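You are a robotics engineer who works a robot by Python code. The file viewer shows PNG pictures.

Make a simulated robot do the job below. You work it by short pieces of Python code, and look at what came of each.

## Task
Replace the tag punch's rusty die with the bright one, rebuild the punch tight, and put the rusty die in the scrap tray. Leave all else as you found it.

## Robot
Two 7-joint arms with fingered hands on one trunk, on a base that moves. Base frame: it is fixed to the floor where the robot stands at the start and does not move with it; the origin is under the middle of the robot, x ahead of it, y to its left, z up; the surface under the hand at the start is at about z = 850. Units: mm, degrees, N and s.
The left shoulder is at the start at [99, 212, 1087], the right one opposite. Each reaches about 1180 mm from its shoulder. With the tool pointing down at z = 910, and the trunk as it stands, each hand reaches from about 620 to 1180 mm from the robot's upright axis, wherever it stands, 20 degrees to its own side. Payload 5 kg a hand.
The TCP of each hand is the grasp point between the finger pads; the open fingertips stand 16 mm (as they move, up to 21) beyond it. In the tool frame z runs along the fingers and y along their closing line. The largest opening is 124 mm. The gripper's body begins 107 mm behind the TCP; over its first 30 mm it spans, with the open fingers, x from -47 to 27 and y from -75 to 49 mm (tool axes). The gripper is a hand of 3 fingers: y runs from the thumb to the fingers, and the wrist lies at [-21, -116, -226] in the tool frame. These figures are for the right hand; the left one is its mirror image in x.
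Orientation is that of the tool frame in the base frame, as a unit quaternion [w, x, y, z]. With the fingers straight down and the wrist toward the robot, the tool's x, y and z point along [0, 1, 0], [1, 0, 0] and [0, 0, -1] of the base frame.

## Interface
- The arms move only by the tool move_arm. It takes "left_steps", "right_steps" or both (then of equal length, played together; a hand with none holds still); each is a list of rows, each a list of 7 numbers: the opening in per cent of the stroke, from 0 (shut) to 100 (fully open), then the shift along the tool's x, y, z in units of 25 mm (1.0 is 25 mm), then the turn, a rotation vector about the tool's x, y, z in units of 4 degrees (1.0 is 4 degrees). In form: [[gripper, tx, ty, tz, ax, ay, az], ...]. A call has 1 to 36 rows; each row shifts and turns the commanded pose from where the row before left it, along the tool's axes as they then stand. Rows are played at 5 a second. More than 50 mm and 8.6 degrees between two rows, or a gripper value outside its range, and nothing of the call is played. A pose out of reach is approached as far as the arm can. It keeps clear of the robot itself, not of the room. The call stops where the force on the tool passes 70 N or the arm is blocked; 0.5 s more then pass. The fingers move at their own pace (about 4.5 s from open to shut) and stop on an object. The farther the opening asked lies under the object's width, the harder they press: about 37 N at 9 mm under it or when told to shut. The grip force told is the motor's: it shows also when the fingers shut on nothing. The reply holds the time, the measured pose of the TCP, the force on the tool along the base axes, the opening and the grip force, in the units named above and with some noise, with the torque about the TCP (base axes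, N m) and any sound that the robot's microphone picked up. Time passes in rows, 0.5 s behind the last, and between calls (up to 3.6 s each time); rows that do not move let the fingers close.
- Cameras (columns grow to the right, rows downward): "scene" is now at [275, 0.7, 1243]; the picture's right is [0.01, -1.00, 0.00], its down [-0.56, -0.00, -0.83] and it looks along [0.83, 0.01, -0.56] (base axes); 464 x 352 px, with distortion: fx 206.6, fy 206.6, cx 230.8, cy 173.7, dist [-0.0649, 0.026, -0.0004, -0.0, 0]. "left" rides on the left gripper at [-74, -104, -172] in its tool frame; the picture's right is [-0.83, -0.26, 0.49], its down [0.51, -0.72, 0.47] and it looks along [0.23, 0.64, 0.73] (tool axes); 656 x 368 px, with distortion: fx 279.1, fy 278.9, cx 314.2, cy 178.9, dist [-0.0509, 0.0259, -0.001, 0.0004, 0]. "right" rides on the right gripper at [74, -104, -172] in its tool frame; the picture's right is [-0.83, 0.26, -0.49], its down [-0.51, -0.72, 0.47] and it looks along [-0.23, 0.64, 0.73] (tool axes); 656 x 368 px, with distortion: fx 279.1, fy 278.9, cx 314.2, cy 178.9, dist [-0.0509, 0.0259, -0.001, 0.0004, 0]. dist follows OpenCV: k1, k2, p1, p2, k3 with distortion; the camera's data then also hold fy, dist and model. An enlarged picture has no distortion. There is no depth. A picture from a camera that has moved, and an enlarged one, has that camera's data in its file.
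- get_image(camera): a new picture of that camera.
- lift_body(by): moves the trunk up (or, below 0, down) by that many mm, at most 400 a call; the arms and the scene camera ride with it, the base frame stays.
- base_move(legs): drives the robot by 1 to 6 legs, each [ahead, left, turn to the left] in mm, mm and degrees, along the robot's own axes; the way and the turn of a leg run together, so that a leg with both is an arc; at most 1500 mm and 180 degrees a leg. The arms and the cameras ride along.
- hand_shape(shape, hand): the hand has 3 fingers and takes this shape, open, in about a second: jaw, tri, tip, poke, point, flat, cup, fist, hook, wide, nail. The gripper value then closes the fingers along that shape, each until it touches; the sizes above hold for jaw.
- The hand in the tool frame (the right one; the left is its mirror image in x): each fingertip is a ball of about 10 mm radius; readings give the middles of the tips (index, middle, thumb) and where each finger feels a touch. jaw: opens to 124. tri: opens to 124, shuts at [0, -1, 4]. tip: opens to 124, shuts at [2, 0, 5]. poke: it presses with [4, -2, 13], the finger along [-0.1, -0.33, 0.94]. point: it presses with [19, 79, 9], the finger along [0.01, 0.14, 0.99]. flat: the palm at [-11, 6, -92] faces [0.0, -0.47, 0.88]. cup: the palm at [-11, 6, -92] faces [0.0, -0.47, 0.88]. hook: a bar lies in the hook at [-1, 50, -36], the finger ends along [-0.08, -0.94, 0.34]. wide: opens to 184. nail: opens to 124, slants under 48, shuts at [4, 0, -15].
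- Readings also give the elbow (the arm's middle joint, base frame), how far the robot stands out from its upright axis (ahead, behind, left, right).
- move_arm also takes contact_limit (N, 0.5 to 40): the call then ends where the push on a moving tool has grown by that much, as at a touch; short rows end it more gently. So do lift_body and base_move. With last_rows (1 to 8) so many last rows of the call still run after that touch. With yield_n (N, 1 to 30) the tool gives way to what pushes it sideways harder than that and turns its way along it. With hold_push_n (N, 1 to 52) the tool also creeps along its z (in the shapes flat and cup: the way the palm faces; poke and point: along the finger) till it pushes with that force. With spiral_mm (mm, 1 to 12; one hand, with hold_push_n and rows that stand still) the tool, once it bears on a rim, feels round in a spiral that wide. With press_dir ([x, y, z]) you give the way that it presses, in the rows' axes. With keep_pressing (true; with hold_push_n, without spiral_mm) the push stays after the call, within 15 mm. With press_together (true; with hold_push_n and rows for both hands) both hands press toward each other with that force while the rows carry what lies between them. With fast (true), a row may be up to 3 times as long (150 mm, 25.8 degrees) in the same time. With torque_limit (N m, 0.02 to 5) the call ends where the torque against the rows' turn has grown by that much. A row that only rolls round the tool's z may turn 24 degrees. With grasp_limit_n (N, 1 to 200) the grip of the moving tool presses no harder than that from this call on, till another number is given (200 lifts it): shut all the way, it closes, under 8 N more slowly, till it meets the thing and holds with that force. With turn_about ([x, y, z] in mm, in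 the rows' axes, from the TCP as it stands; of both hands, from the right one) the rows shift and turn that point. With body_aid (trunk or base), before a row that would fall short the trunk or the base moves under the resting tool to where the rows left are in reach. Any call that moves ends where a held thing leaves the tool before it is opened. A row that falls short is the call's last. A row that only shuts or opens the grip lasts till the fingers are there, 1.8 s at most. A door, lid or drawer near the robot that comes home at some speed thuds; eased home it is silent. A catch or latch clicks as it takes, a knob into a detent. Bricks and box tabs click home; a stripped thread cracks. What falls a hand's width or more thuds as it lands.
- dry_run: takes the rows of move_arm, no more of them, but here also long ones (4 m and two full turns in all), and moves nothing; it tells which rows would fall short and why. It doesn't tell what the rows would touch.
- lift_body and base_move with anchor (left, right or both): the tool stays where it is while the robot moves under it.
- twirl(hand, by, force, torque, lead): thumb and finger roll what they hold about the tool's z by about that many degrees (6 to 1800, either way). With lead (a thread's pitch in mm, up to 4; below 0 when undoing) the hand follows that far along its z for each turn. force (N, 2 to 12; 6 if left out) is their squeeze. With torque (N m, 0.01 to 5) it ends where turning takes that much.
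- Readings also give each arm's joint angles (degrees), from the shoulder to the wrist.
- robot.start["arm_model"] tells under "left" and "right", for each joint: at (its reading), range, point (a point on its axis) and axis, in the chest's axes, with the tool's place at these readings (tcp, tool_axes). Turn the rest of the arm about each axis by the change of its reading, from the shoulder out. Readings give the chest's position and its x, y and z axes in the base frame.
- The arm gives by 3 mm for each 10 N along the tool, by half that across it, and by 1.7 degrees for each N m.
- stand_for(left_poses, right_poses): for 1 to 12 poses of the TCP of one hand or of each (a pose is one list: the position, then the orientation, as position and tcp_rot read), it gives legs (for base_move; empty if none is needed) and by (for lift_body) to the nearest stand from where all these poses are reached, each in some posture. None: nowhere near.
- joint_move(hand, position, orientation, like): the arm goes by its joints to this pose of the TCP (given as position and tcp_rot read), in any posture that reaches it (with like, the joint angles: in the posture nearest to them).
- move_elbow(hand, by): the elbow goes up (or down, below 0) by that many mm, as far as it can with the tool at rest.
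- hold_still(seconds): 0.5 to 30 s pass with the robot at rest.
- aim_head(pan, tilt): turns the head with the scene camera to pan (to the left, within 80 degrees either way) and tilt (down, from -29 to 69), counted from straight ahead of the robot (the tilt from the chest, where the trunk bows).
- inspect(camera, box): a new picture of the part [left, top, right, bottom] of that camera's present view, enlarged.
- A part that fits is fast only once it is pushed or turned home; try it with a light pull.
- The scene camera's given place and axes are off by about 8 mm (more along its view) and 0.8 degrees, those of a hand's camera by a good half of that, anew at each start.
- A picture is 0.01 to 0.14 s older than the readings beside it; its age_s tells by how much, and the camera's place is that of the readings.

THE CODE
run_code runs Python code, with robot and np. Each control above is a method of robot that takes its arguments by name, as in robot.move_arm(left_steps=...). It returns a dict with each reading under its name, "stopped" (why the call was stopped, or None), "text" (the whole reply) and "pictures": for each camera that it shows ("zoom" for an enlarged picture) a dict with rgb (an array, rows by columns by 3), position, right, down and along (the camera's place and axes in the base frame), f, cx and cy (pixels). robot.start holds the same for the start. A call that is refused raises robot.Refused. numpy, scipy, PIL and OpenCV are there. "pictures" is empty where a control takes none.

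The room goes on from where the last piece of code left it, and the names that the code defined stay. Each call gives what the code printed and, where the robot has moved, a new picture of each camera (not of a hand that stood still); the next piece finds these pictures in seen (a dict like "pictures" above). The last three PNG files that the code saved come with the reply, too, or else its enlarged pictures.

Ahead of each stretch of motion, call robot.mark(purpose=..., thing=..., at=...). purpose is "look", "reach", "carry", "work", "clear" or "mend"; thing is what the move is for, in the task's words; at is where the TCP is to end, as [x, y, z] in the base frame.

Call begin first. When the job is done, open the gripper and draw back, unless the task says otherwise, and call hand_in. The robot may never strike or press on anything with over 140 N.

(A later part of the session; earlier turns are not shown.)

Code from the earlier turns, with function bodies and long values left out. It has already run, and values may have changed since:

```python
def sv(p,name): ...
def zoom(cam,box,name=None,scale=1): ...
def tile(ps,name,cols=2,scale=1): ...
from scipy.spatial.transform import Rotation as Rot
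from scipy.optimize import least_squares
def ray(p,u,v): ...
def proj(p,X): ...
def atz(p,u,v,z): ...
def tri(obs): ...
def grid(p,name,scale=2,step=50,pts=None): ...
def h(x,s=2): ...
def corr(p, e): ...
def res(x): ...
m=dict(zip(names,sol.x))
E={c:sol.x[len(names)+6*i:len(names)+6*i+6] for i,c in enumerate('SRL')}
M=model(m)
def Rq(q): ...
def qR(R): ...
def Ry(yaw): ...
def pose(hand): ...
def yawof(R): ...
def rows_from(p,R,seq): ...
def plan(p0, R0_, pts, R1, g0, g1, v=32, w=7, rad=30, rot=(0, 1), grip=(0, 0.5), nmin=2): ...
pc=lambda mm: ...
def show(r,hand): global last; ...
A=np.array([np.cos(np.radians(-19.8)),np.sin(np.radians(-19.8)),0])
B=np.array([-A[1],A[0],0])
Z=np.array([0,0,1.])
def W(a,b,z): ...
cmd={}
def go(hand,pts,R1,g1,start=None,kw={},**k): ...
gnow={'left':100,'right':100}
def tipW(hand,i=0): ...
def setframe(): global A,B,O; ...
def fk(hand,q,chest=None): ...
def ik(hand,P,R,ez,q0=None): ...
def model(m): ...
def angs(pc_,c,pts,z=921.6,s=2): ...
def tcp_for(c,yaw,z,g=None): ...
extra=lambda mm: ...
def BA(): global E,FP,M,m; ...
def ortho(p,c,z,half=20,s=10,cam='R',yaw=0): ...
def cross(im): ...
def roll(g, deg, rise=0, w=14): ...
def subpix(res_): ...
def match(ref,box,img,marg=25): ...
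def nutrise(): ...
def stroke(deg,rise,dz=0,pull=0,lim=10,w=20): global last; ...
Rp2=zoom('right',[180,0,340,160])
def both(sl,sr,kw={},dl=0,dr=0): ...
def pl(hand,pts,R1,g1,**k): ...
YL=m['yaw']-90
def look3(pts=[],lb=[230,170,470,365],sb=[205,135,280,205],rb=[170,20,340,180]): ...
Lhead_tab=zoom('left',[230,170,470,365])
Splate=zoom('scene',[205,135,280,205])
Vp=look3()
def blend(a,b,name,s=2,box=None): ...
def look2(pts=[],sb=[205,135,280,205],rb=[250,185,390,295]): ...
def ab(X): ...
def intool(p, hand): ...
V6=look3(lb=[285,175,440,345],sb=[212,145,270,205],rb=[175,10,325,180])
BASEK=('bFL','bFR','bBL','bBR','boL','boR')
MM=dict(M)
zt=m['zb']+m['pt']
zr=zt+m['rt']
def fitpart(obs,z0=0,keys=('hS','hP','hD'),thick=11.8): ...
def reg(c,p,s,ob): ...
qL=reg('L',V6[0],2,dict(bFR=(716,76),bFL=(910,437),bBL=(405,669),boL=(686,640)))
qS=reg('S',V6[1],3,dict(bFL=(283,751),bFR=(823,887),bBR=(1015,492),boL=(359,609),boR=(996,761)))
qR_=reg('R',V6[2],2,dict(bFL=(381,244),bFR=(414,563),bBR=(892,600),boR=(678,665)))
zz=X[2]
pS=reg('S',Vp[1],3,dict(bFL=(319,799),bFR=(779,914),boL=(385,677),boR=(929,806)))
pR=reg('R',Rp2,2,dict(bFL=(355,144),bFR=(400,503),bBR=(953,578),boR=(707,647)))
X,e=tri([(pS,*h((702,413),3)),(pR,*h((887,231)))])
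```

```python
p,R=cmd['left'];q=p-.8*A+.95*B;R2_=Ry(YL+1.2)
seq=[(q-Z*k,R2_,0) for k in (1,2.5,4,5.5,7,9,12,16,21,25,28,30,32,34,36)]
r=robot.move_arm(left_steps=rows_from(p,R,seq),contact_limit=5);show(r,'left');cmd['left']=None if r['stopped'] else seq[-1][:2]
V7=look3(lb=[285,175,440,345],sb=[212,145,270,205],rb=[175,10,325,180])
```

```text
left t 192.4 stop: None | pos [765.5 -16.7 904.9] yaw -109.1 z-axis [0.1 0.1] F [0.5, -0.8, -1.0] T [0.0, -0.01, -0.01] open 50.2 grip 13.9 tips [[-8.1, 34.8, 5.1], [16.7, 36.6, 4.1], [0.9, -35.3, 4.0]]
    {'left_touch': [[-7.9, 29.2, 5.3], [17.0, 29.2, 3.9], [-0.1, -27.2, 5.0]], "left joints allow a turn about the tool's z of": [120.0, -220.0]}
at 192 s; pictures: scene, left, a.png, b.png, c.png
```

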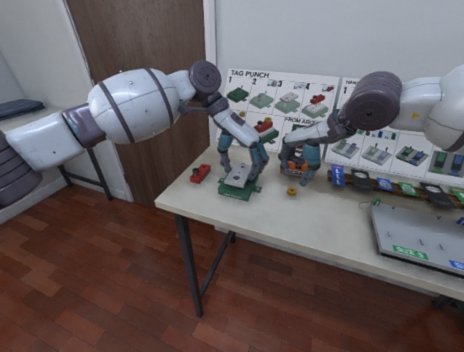

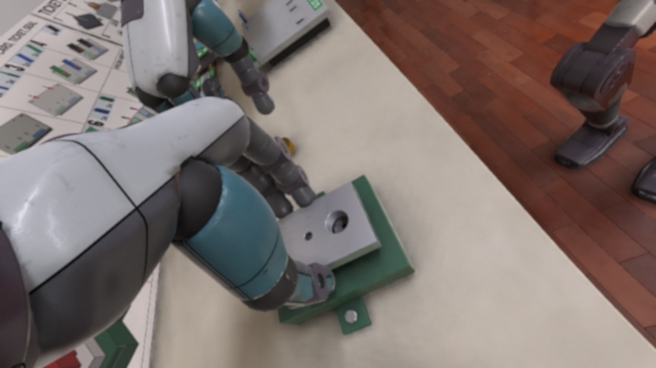

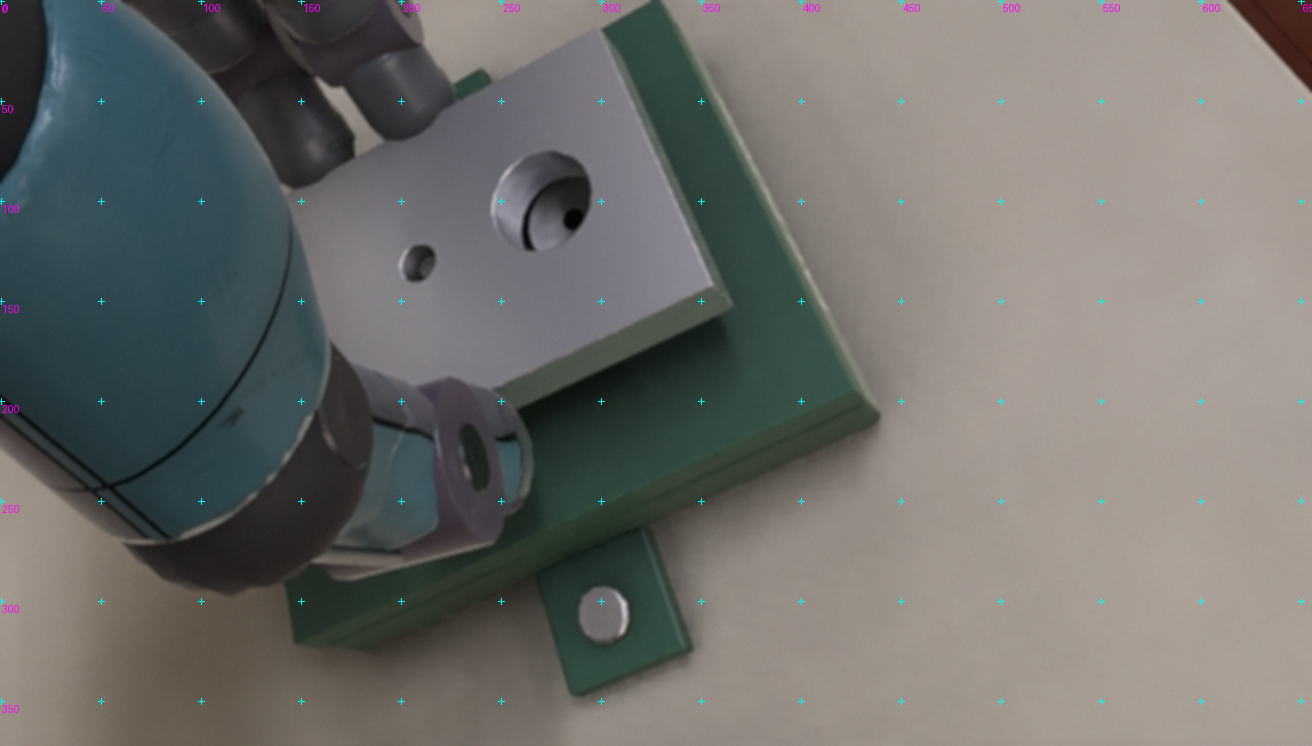

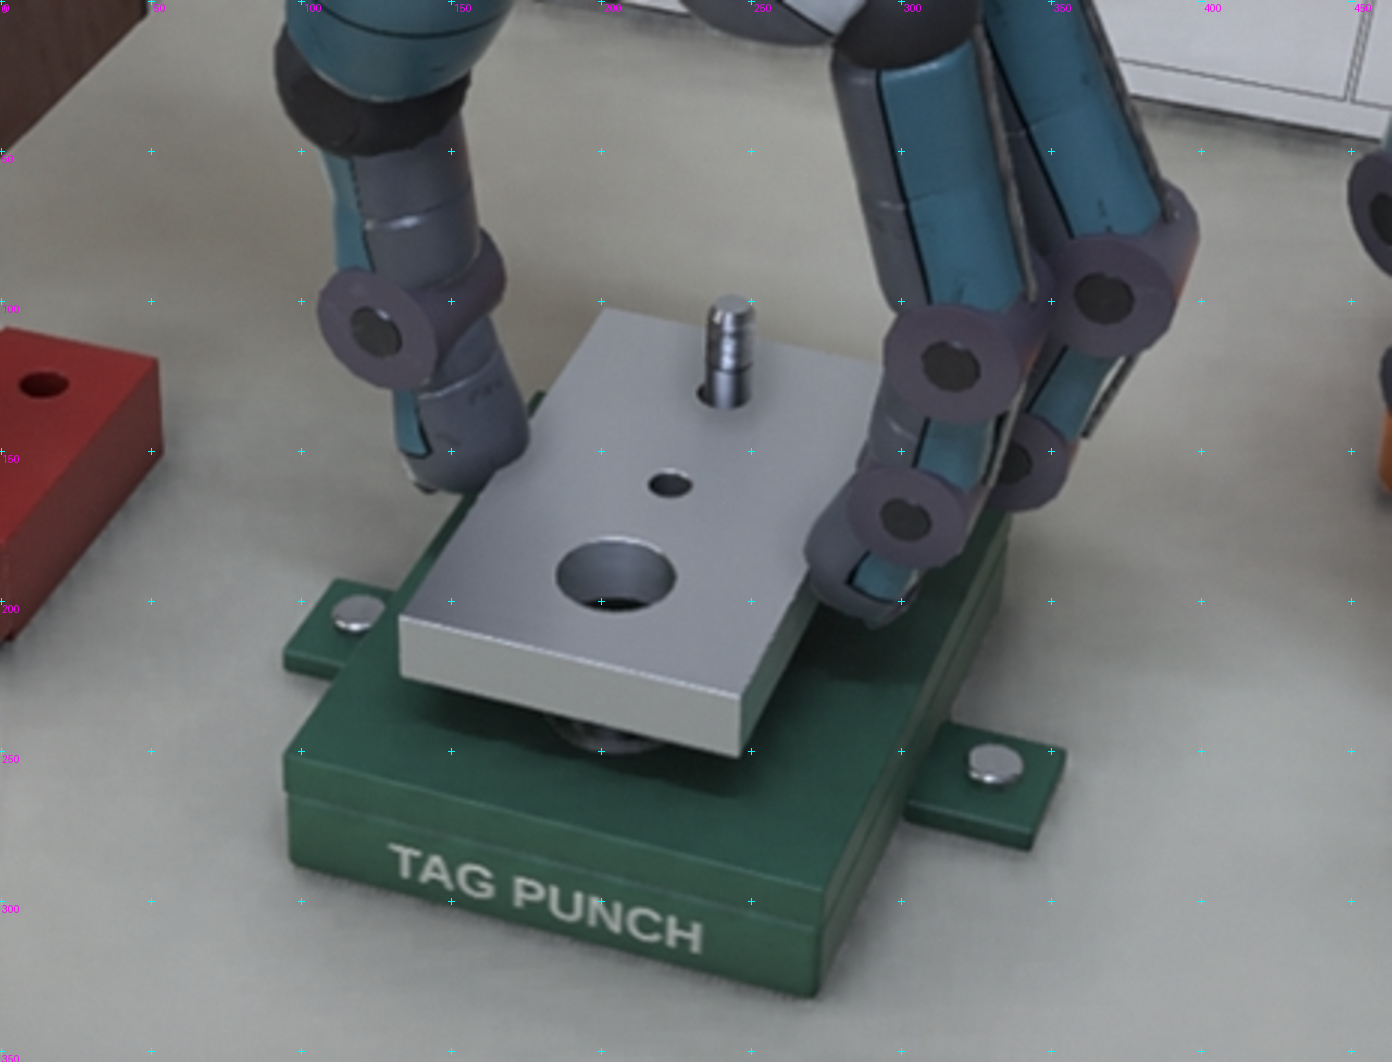

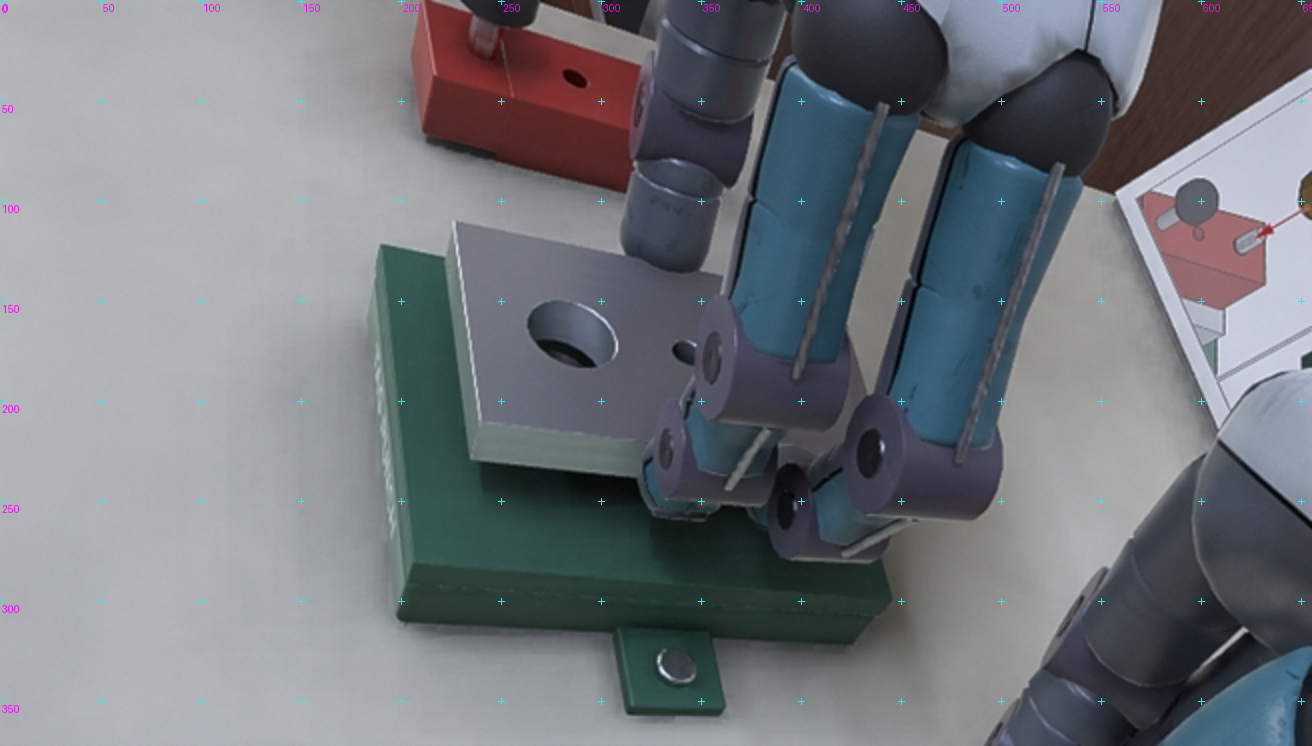

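```python
qL=reg('L',V7[0],2,dict(bFL=(855,390),bBL=(295,642),boL=(604,614)))
qS=reg('S',V7[1],3,dict(bFL=(283,754),bFR=(823,889),boL=(359,612),boR=(996,763)))
qR_=reg('R',V7[2],2,dict(bFL=(381,244),bFR=(414,563),bBR=(892,600),boR=(678,665)))
X,e=tri([(qL,*h((542,201))),(qS,*h((616,574),3)),(qR_,*h((573,333)))]);print('die hole',ab(X),e);zz=X[2]
print(ab(tri([(qL,*h((713,286))),(qS,*h((400,617),3)),(qR_,*h((455,221)))])[0]),ab(tri([(qL,*h((600,29))),(qS,*h((741,695),3)),(qR_,*h((482,422)))])[0]))
print(ab(tri([(qL,*h((418,263))),(qS,*h((670,484),3))])[0]))
```

```text
L [-0.72 -0.28 -1.27 -0.04 -0.05 -0.02] res [ 0.3 -0.5 -0.1  0.3 -0.2  0.1]
S [ 0.09 -0.06 -0.14  0.03 -0.   -0.01] res [ 0.1  0.2  0.1  0.3 -0.2 -0.3  0.  -0.3]
R [-0.21 -0.43 -0.64  0.01 -0.   -0.03] res [-0.2  0.3 -0.1 -0.3  0.5 -0.3 -0.2  0.2]
die hole [-25.29   0.91 900.32] [0.1, 0.2, 0.2]
[-47.02  28.86 899.21] [-47.07 -27.01 899.35]
[  1.     0.7  900.97]
at 192 s; pictures: none, as the robot has not moved
```

```python
p,R=cmd['left'];q=p-.6*A-1.0*B;R2_=Ry(YL+1.4)
seq=[(q-Z*k,R2_,0) for k in (.2,.8,1.6,2.5,3.5,5,7,9,11,12.5,13.7,14.7)]
r=robot.move_arm(left_steps=rows_from(p,R,seq),contact_limit=5);show(r,'left');pl_seq=seq;cmd['left']=None if r['stopped'] else seq[-1][:2]
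V8=look3(lb=[285,175,440,345],sb=[212,145,270,205],rb=[175,10,325,180])
```

```text
left t 195.1 stop: None | pos [764.5 -18.  889.6] yaw -108.6 z-axis [0.  0.1] F [2.5, -0.6, -1.5] T [-0.02, 0.05, 0.01] open 51.2 grip 14.3 tips [[-8.7, 34.4, 5.2], [16.7, 36.6, 4.1], [-1.1, -36.1, 4.2]]
    {'left_touch': [[-9.4, 27.8, 4.6], [16.5, 29.3, 3.8], [-1.3, -27.8, 5.2]], "left joints allow a turn about the tool's z of": [120.0, -240.0]}
at 195 s; pictures: scene, left, a.png, b.png, c.png
```

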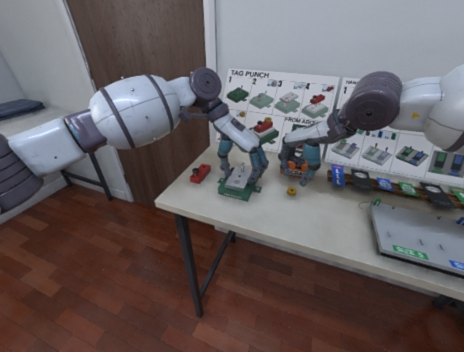

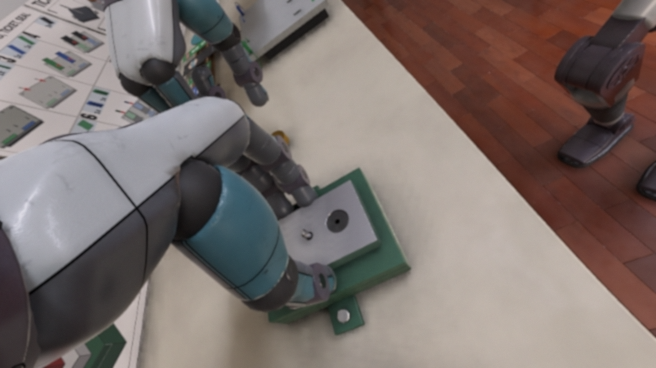

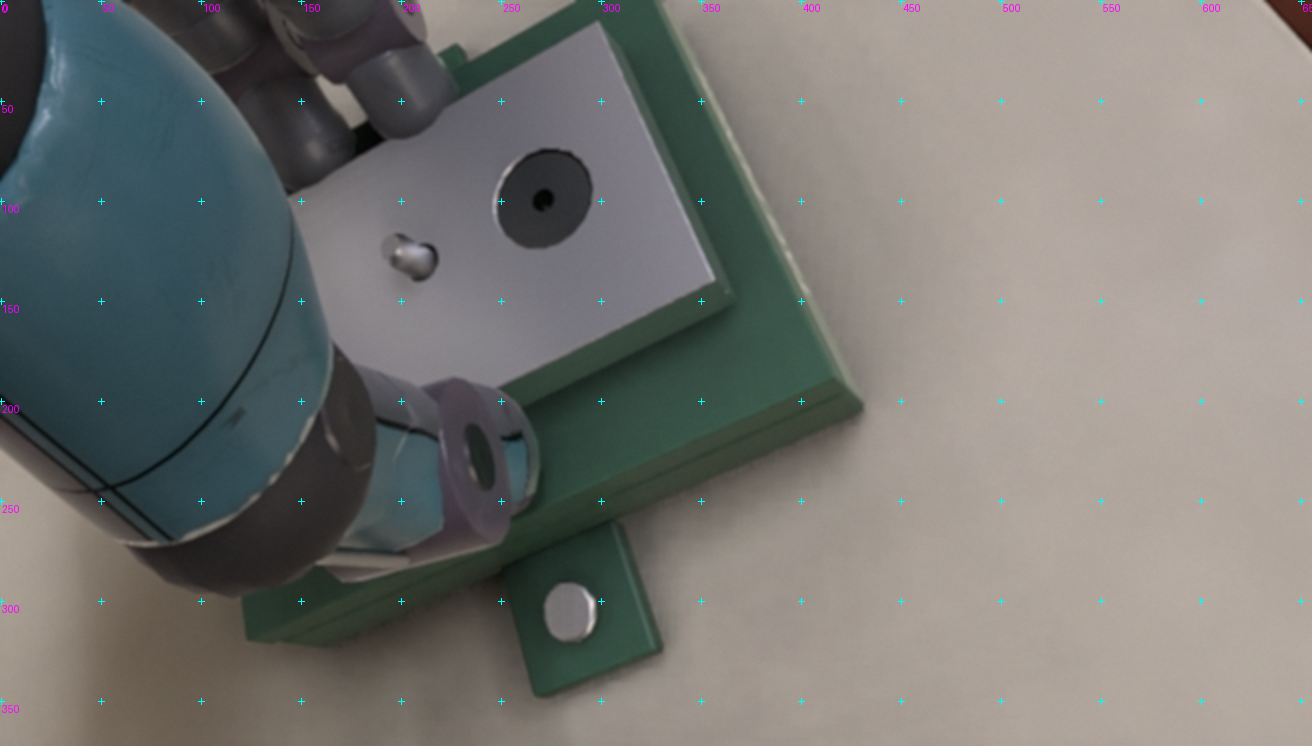

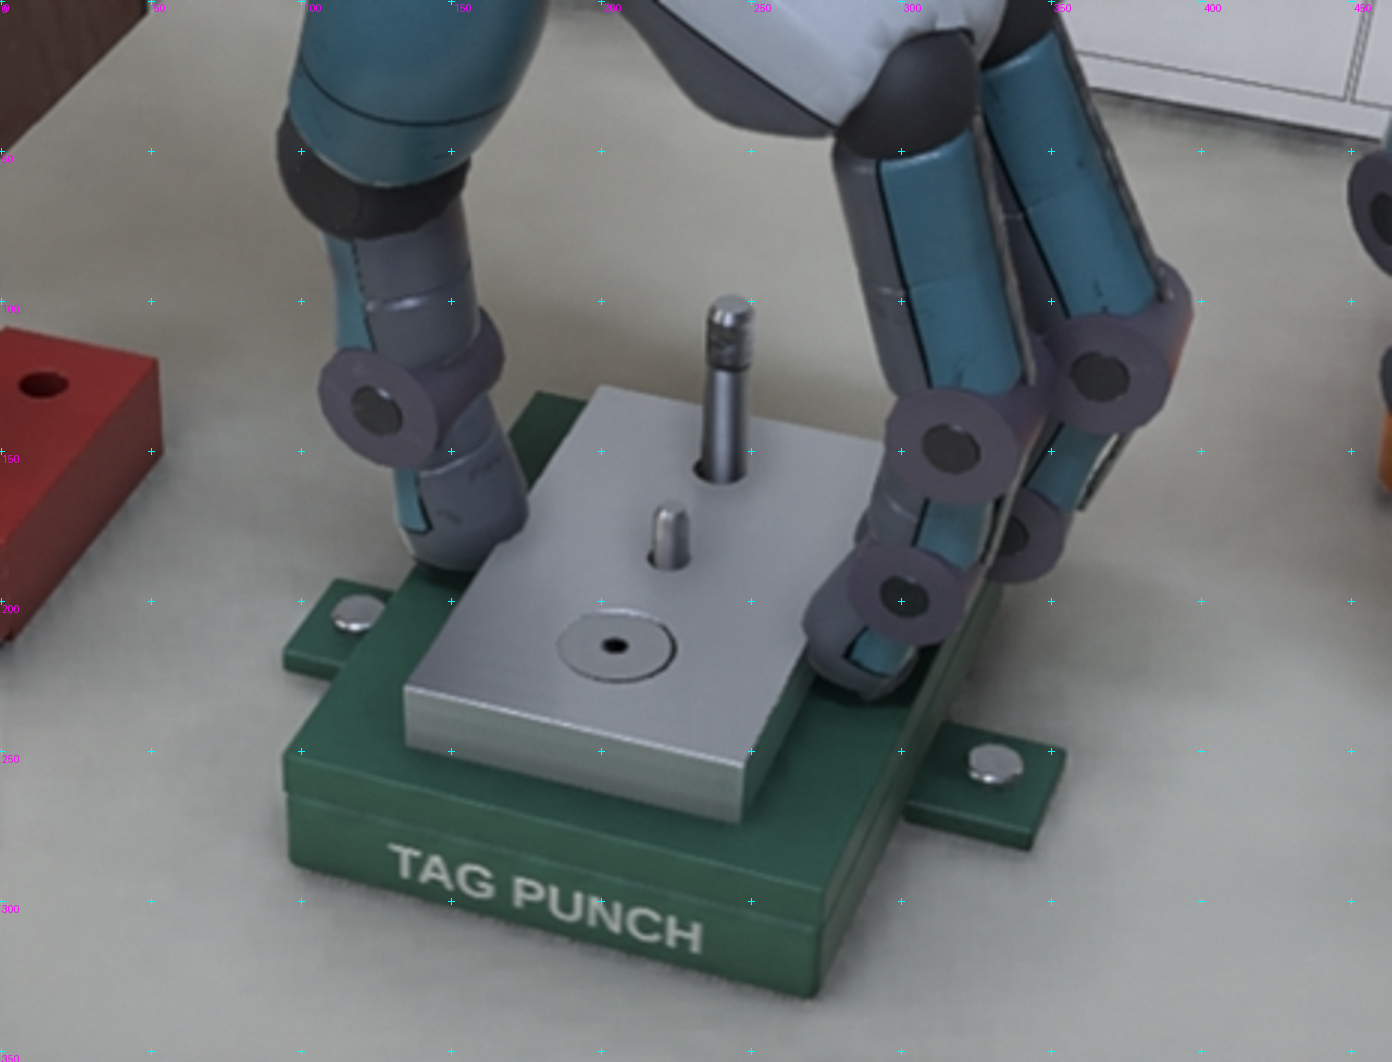

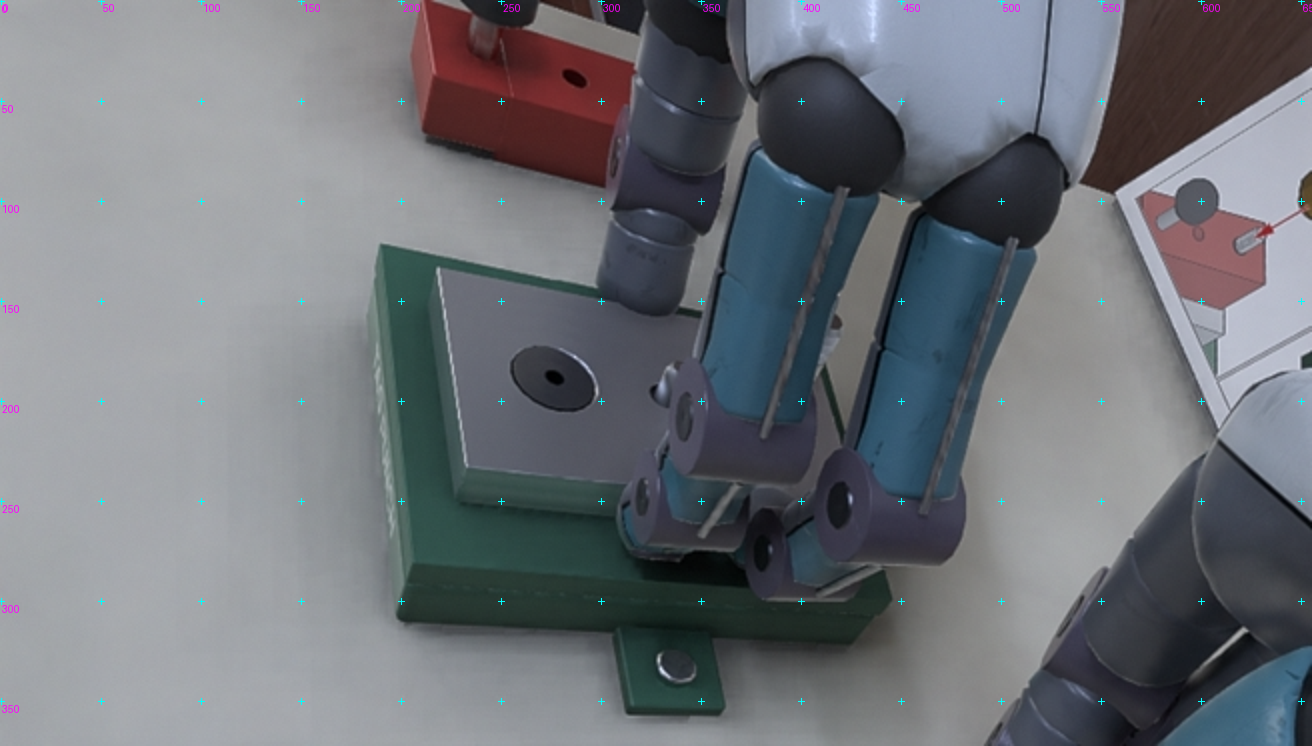

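```python
p,R=cmd['left']
robot.mark(purpose='clear',thing='steel plate',at=list(np.r_[p[:2],955]))
r=robot.move_arm(left_steps=[[pc(66),0,0,0,0,0,0]]);show(r,'left');gnow['left']=pc(66)
t=np.array([809.3,102.8,870.7])
robot.mark(purpose='reach',thing='red head',at=list(t))
r=go('left',[np.r_[p[:2],958],np.r_[t[:2],945],t],Ry(YL),pc(46),rad=32,v=26,grip=(.1,1))
tile([Lhead_tab,zoom('left',[230,170,470,365])],'b.png');blend(Lhead_tab,zoom('left',[230,170,470,365]),'a.png');Spl2=zoom('scene',[205,135,280,205]);blend(Splate,Spl2,'c.png',3)
```

```text
left t 196.6 stop: None | pos [763.8 -16.2 891.1] yaw -108.6 z-axis [0.  0.1] F [-0.8, -0.2, 0.6] T [-0.01, 0.02, -0.01] open 66.2 grip 0.0 tips [[-9.5, 42.8, 5.1], [15.3, 43.1, 4.9], [-0.8, -44.2, 3.6]]
    {'left_mean force': [0.7, -0.47, 0.13], 'left_touch': [None, [9.7, 42.0, 16.7], None], 'right_mean force': [0.17, 0.02, 0.15], "left joints allow a turn about the tool's z of": [120.0, -240.0]}
left t 199.7 stop: None | pos [809.6 103.1 869.3] yaw -110.0 z-axis [-0.1  0.4] F [0.8, 0.2, -0.1] T [-0.01, -0.01, 0.01] open 46.1 grip 0.1 tips [[-9.7, 33.1, 5.7], [15.8, 31.5, 4.7], [0.7, -34.1, 4.5]]
    {"left joints allow a turn about the tool's z of": [110.0, -230.0]}
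at 200 s; pictures: scene, left, b.png, a.png, c.png
```

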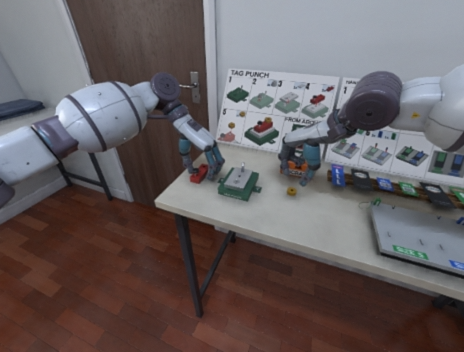

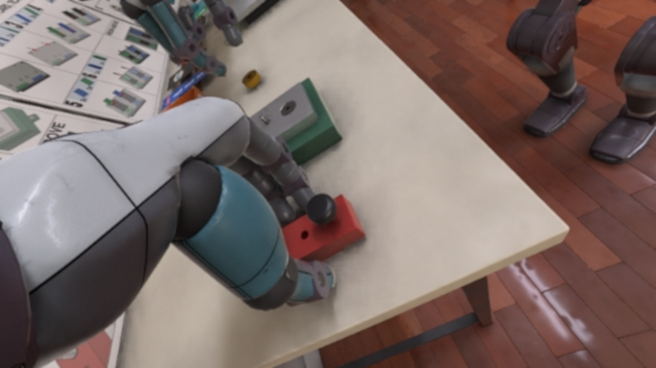

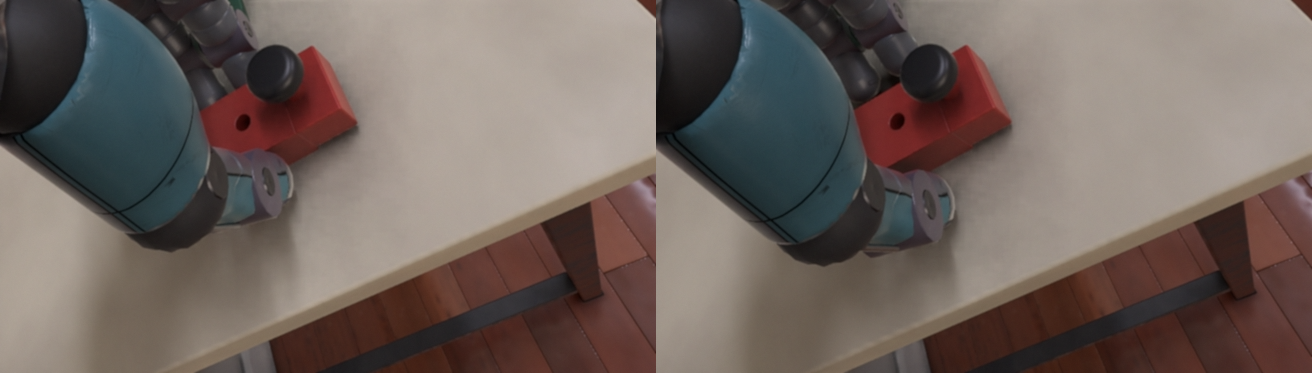

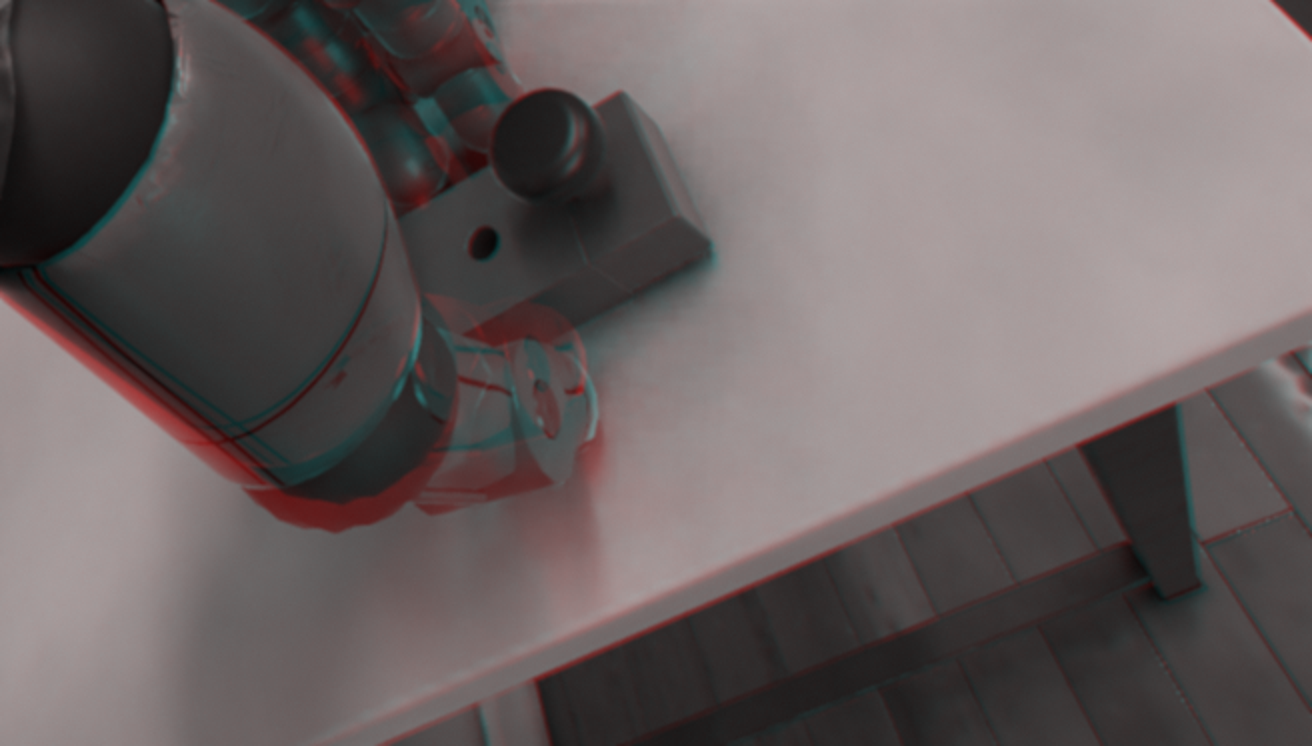

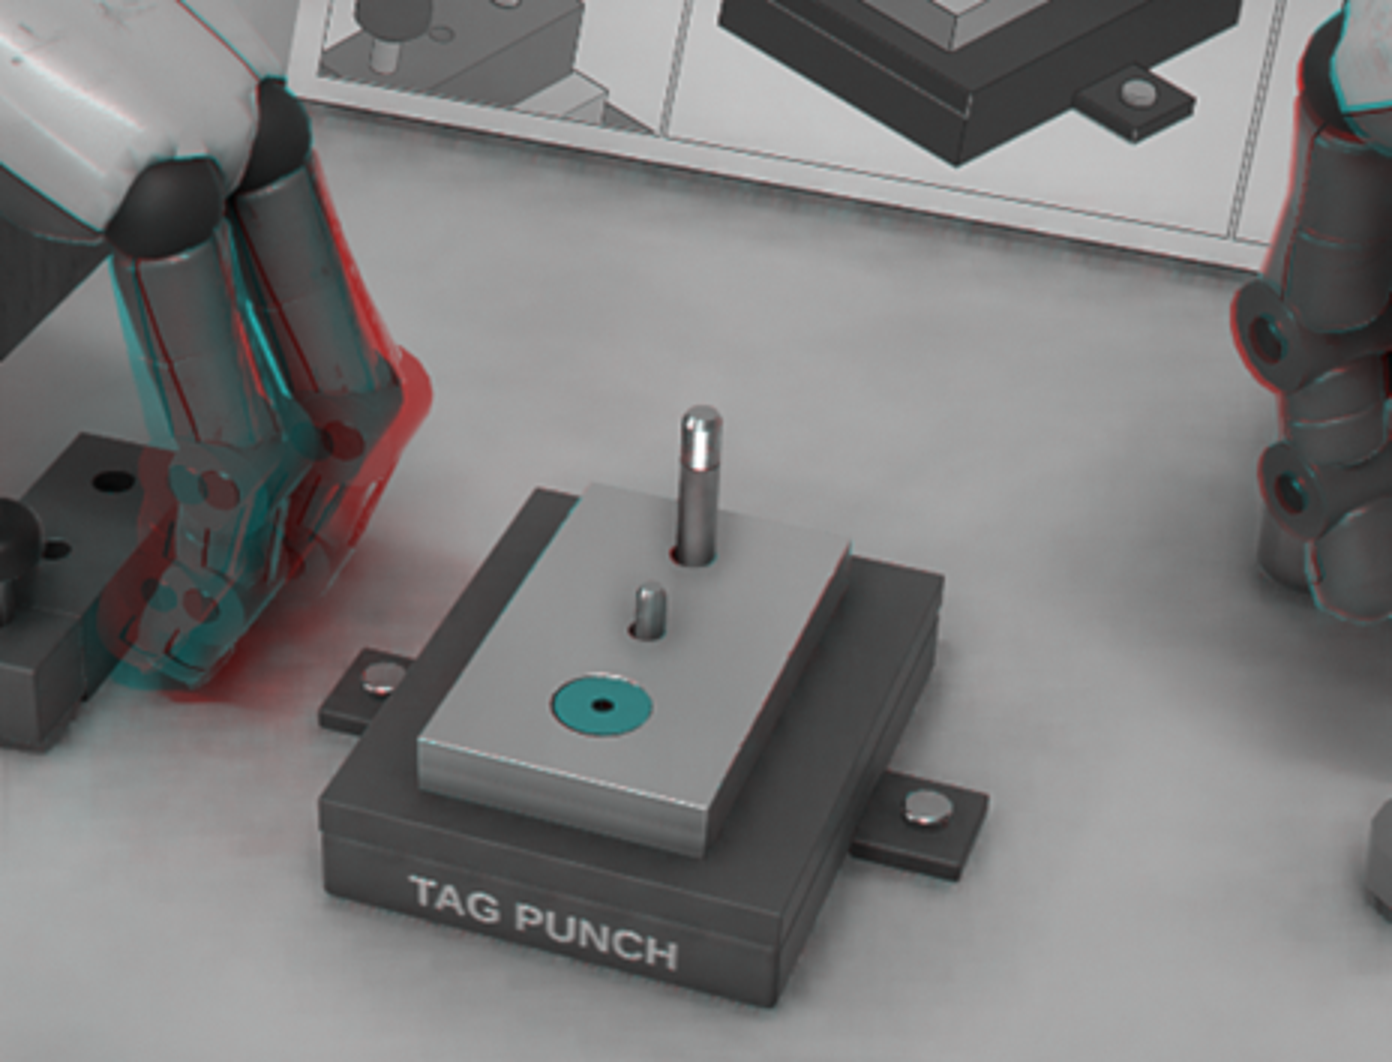

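```python
r=robot.move_arm(left_steps=[[0,0,0,0,0,0,0]]*4,grasp_limit_n=15);show(r,'left');gnow['left']=0
robot.mark(purpose='carry',thing='red head onto stud and pin',at=list(W(1.5,0,905.5)))
p,R=cmd['left'];t=W(1.6,-.7,943)
r=go('left',[np.r_[p[:2],957],t+Z*14,t],None,0,rad=40,v=26)
V9=look3(lb=[285,175,440,345],sb=[212,145,270,205],rb=[175,10,325,180])
```

```text
left t 201.7 stop: None | pos [810.  103.4 869.7] yaw -110.0 z-axis [0.  0.2] F [0.8, 0.6, 0.1] T [0.0, -0.01, 0.0] open 27.4 grip 15.1 tips [[-8.6, 21.8, 4.9], [14.5, 22.4, 5.0], [-0.1, -25.1, 2.6]]
    {'left_mean force': [0.07, 0.04, 0.18], 'left_touch': [[-8.7, 15.2, 5.5], [14.7, 15.5, 5.8], [-0.4, -17.4, 3.4]], 'right_mean force': [-0.04, -0.03, -0.06], "left joints allow a turn about the tool's z of": [110.0, -230.0]}
left t 204.5 stop: None | pos [766.3 -18.7 943. ] yaw -110.0 z-axis [-0.  -0.1] F [-0.3, 0.5, -2.8] T [0.0, 0.02, 0.01] open 27.4 grip 15.6 tips [[-8.6, 21.8, 4.9], [14.5, 22.4, 5.0], [-1.2, -25.1, 3.6]]
    {'left_touch': [[-8.4, 15.4, 4.3], [14.9, 15.0, 4.9], [-0.4, -17.5, 2.3]], "left joints allow a turn about the tool's z of": [110.0, -240.0]}
at 205 s; pictures: scene, left, a.png, b.png, c.png
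```

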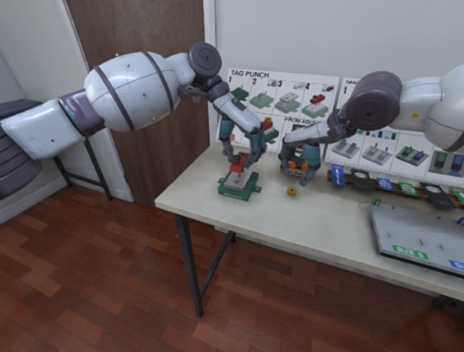

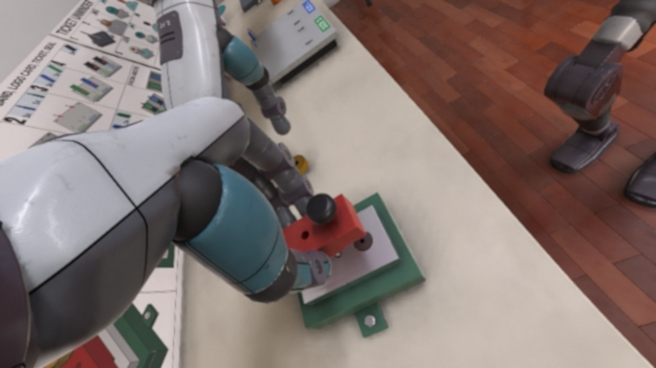

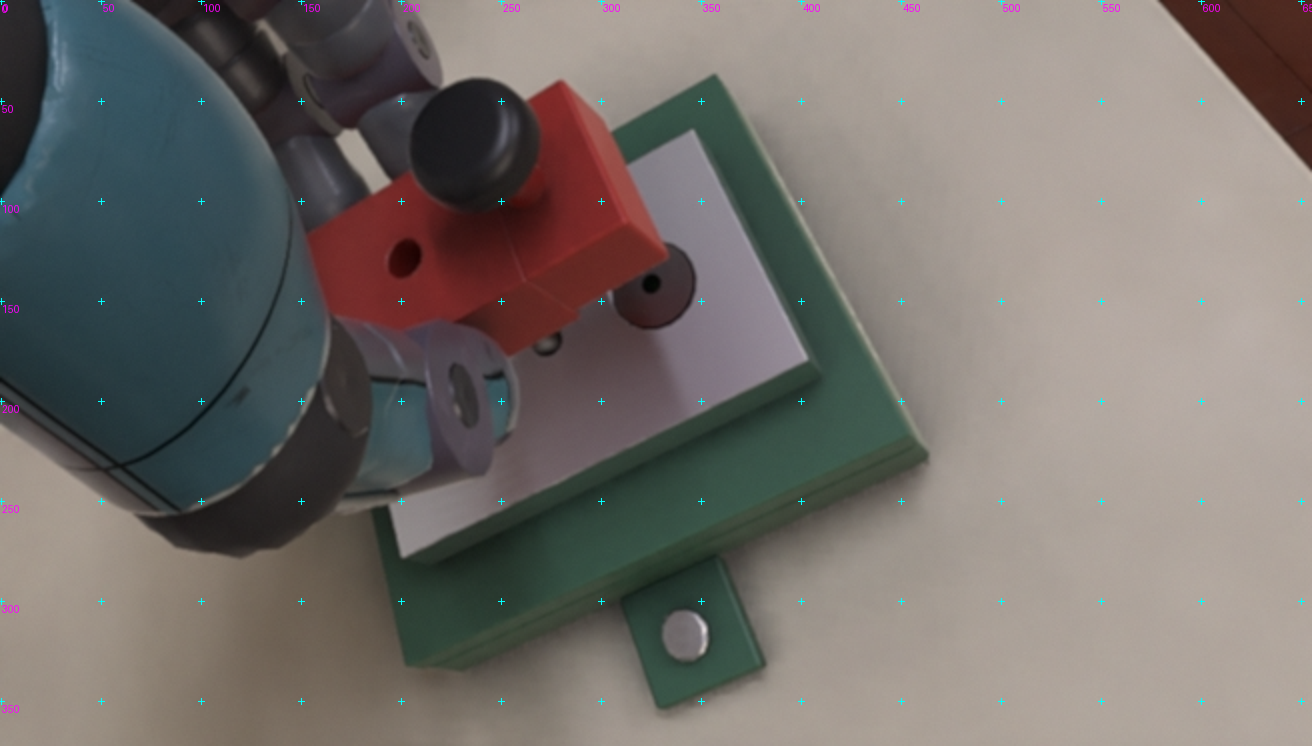

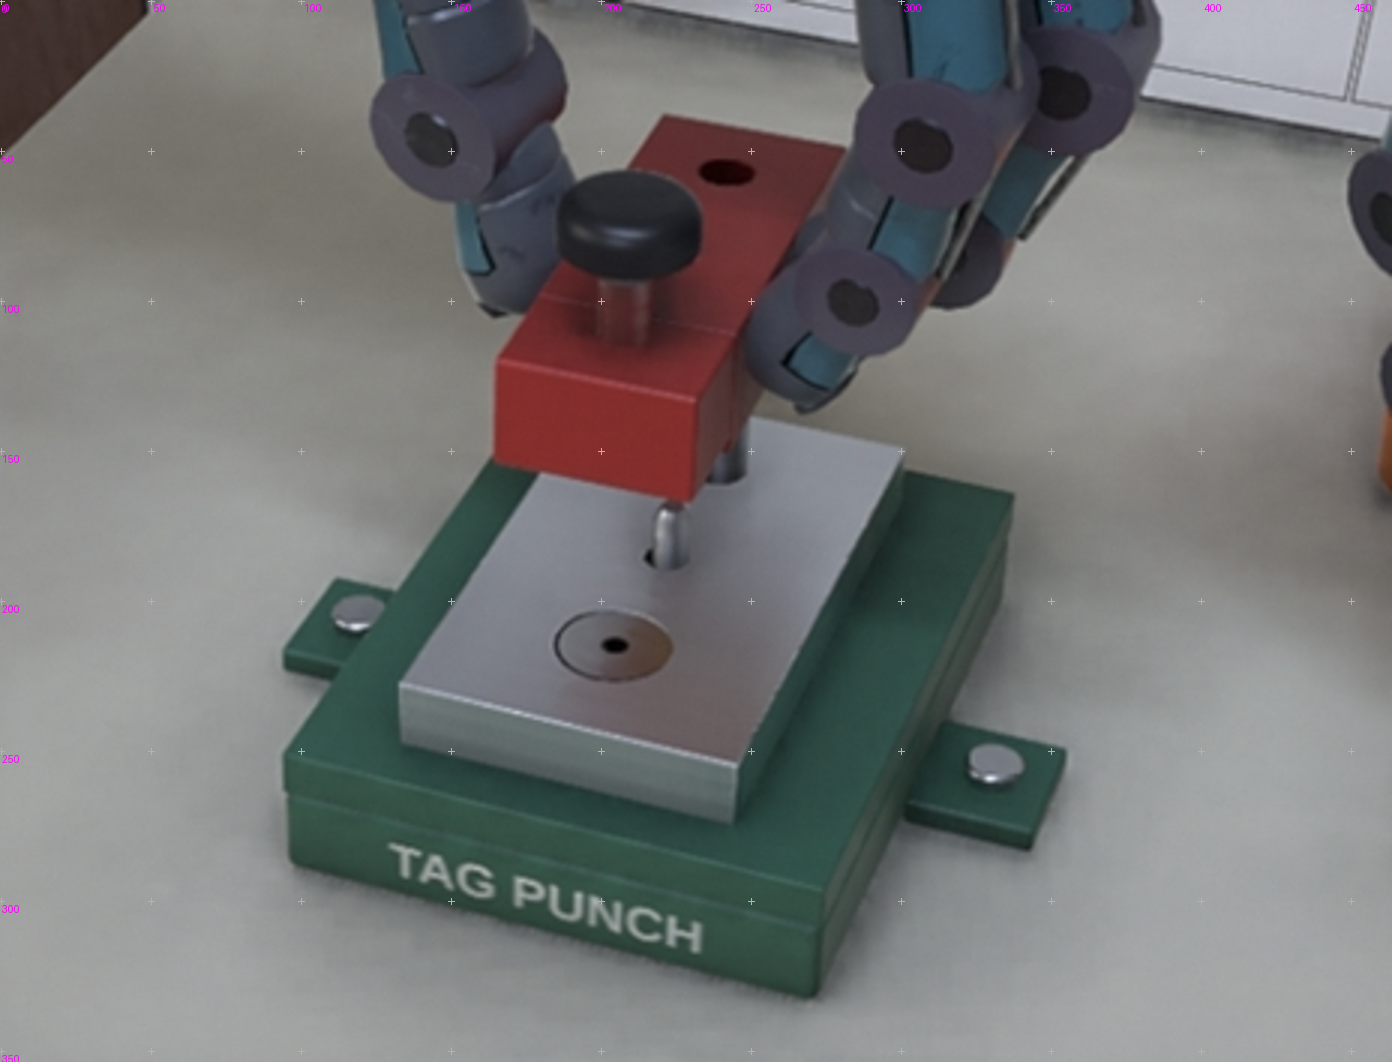

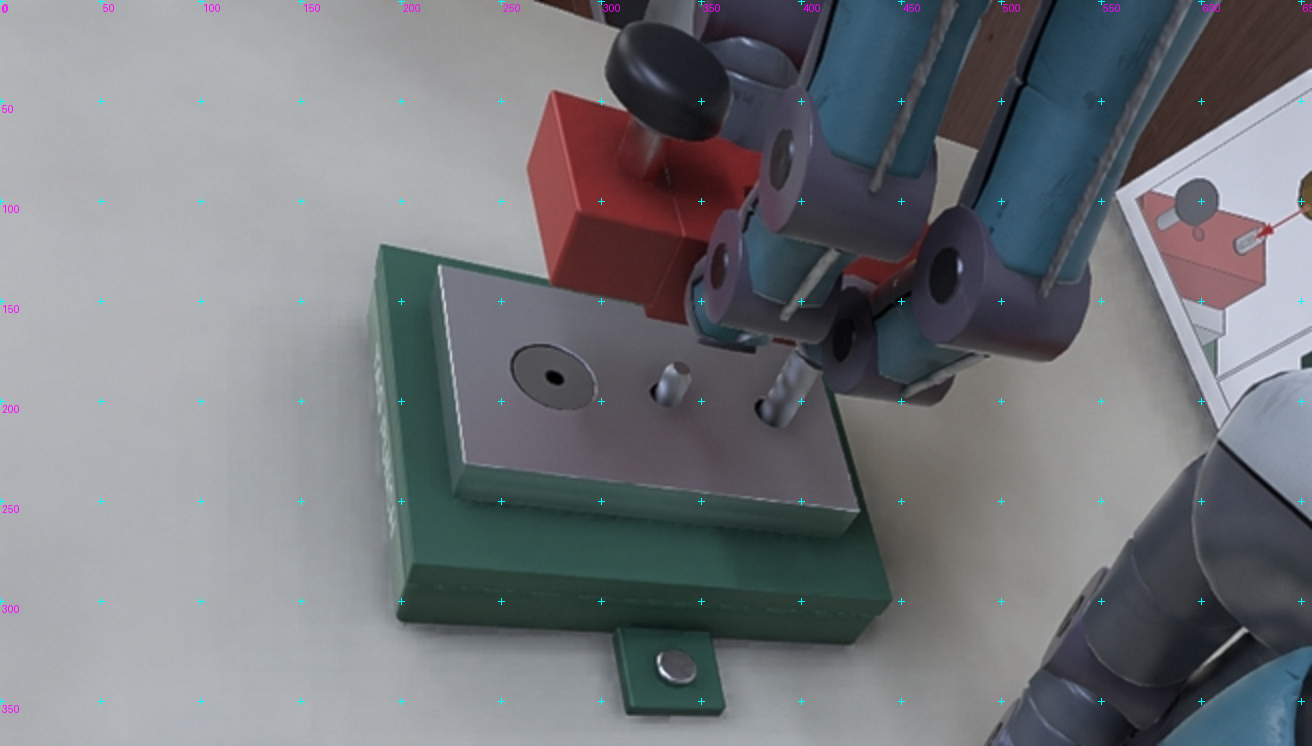

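```python
x=fitpart([('L',V9[0],2,dict(bFR=(716,74),bFL=(908,434),bBL=(405,664),boL=(686,635),rFR=(562,80),rFL=(625,222),sFL=(668,257),rP=(405,258))),
('S',V9[1],3,dict(bFL=(283,753),bFR=(823,889),bBR=(1015,494),boL=(359,612),boR=(996,763),rFL=(497,358),rFR=(696,398),sFL=(495,459),sFR=(693,503),rBL=(664,114),rS=(727,172))),
('R',V9[2],2,dict(bFL=(381,244),bFR=(414,563),bBR=(892,600),boR=(678,665),rFL=(553,90),rFR=(580,209),sFL=(527,168),sFR=(552,283)))],38,keys=('rS','rP'),thick=21.7)
qS=reg('S',V9[1],3,dict(bFL=(283,753),bFR=(823,889),bBR=(1015,494),boL=(359,612),boR=(996,763)))
print(ab(atz(qS,*h((727,172),3),zr+x[2])),ab(atz(qS,*h((731,303),3),920.1)))
```

```text
da,db,dz,rot a,b,z [-0.2   1.56 36.39  0.13  0.7   1.45] rms 0.52
  rS lower mouth [-0.21  2.29 36.05]
  rP lower mouth [-0.2   1.59 36.38]
S [ 0.12 -0.06  0.03  0.04 -0.02 -0.04] res [ 0.2  0.4  0.1  0.2 -0.3 -0.  -0.1 -0.4  0.1 -0.3]
[ 28.55   2.01 944.53] [ 28.4    0.16 920.1 ]
at 205 s; pictures: none, as the robot has not moved
```

```python
p,R=cmd['left'];q=p-.1*A-1.55*B;R2_=Ry(YL-1.3)
seq=[(q-Z*k,R2_,0) for k in (.2,.8,1.8,3,4.5,6,8,11,15,19,22,24,26,28,30,32,34,35.3,36.4)]
r=robot.move_arm(left_steps=rows_from(p,R,seq),contact_limit=6);show(r,'left');hd_seq=seq;cmd['left']=None if r['stopped'] else seq[-1][:2]
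V10=look3(list(M.values()),lb=[285,175,440,345],sb=[212,145,270,205],rb=[175,10,325,180])
```

```text
left t 207.5 stop: stopped in row 12 (left hand): the force on the tool changed by as much as was asked; the commanded pose now lies on the row's line, as far along as the tool got | pos [764.6 -21.1 925.7] yaw -111.3 z-axis [-0.  -0.1] F [0.3, 0.4, -0.9] T [0.02, 0.01, 0.01] open 27.4 grip 15.0 tips [[-9.1, 21.6, 4.3], [15.9, 20.7, 3.9], [-2.0, -24.9, 4.0]]
    {'left_touch': [[-8.9, 14.8, 5.0], [14.9, 14.0, 4.1], [-0.8, -17.4, 4.4]], "left joints allow a turn about the tool's z of": [110.0, -240.0], 'stopped in row 12 (left hand)': "the force on the tool changed by as much as was asked; the commanded pose now lies on the row's line, as far along as the tool got"}
at 207 s; pictures: scene, left, a.png, b.png, c.png
```

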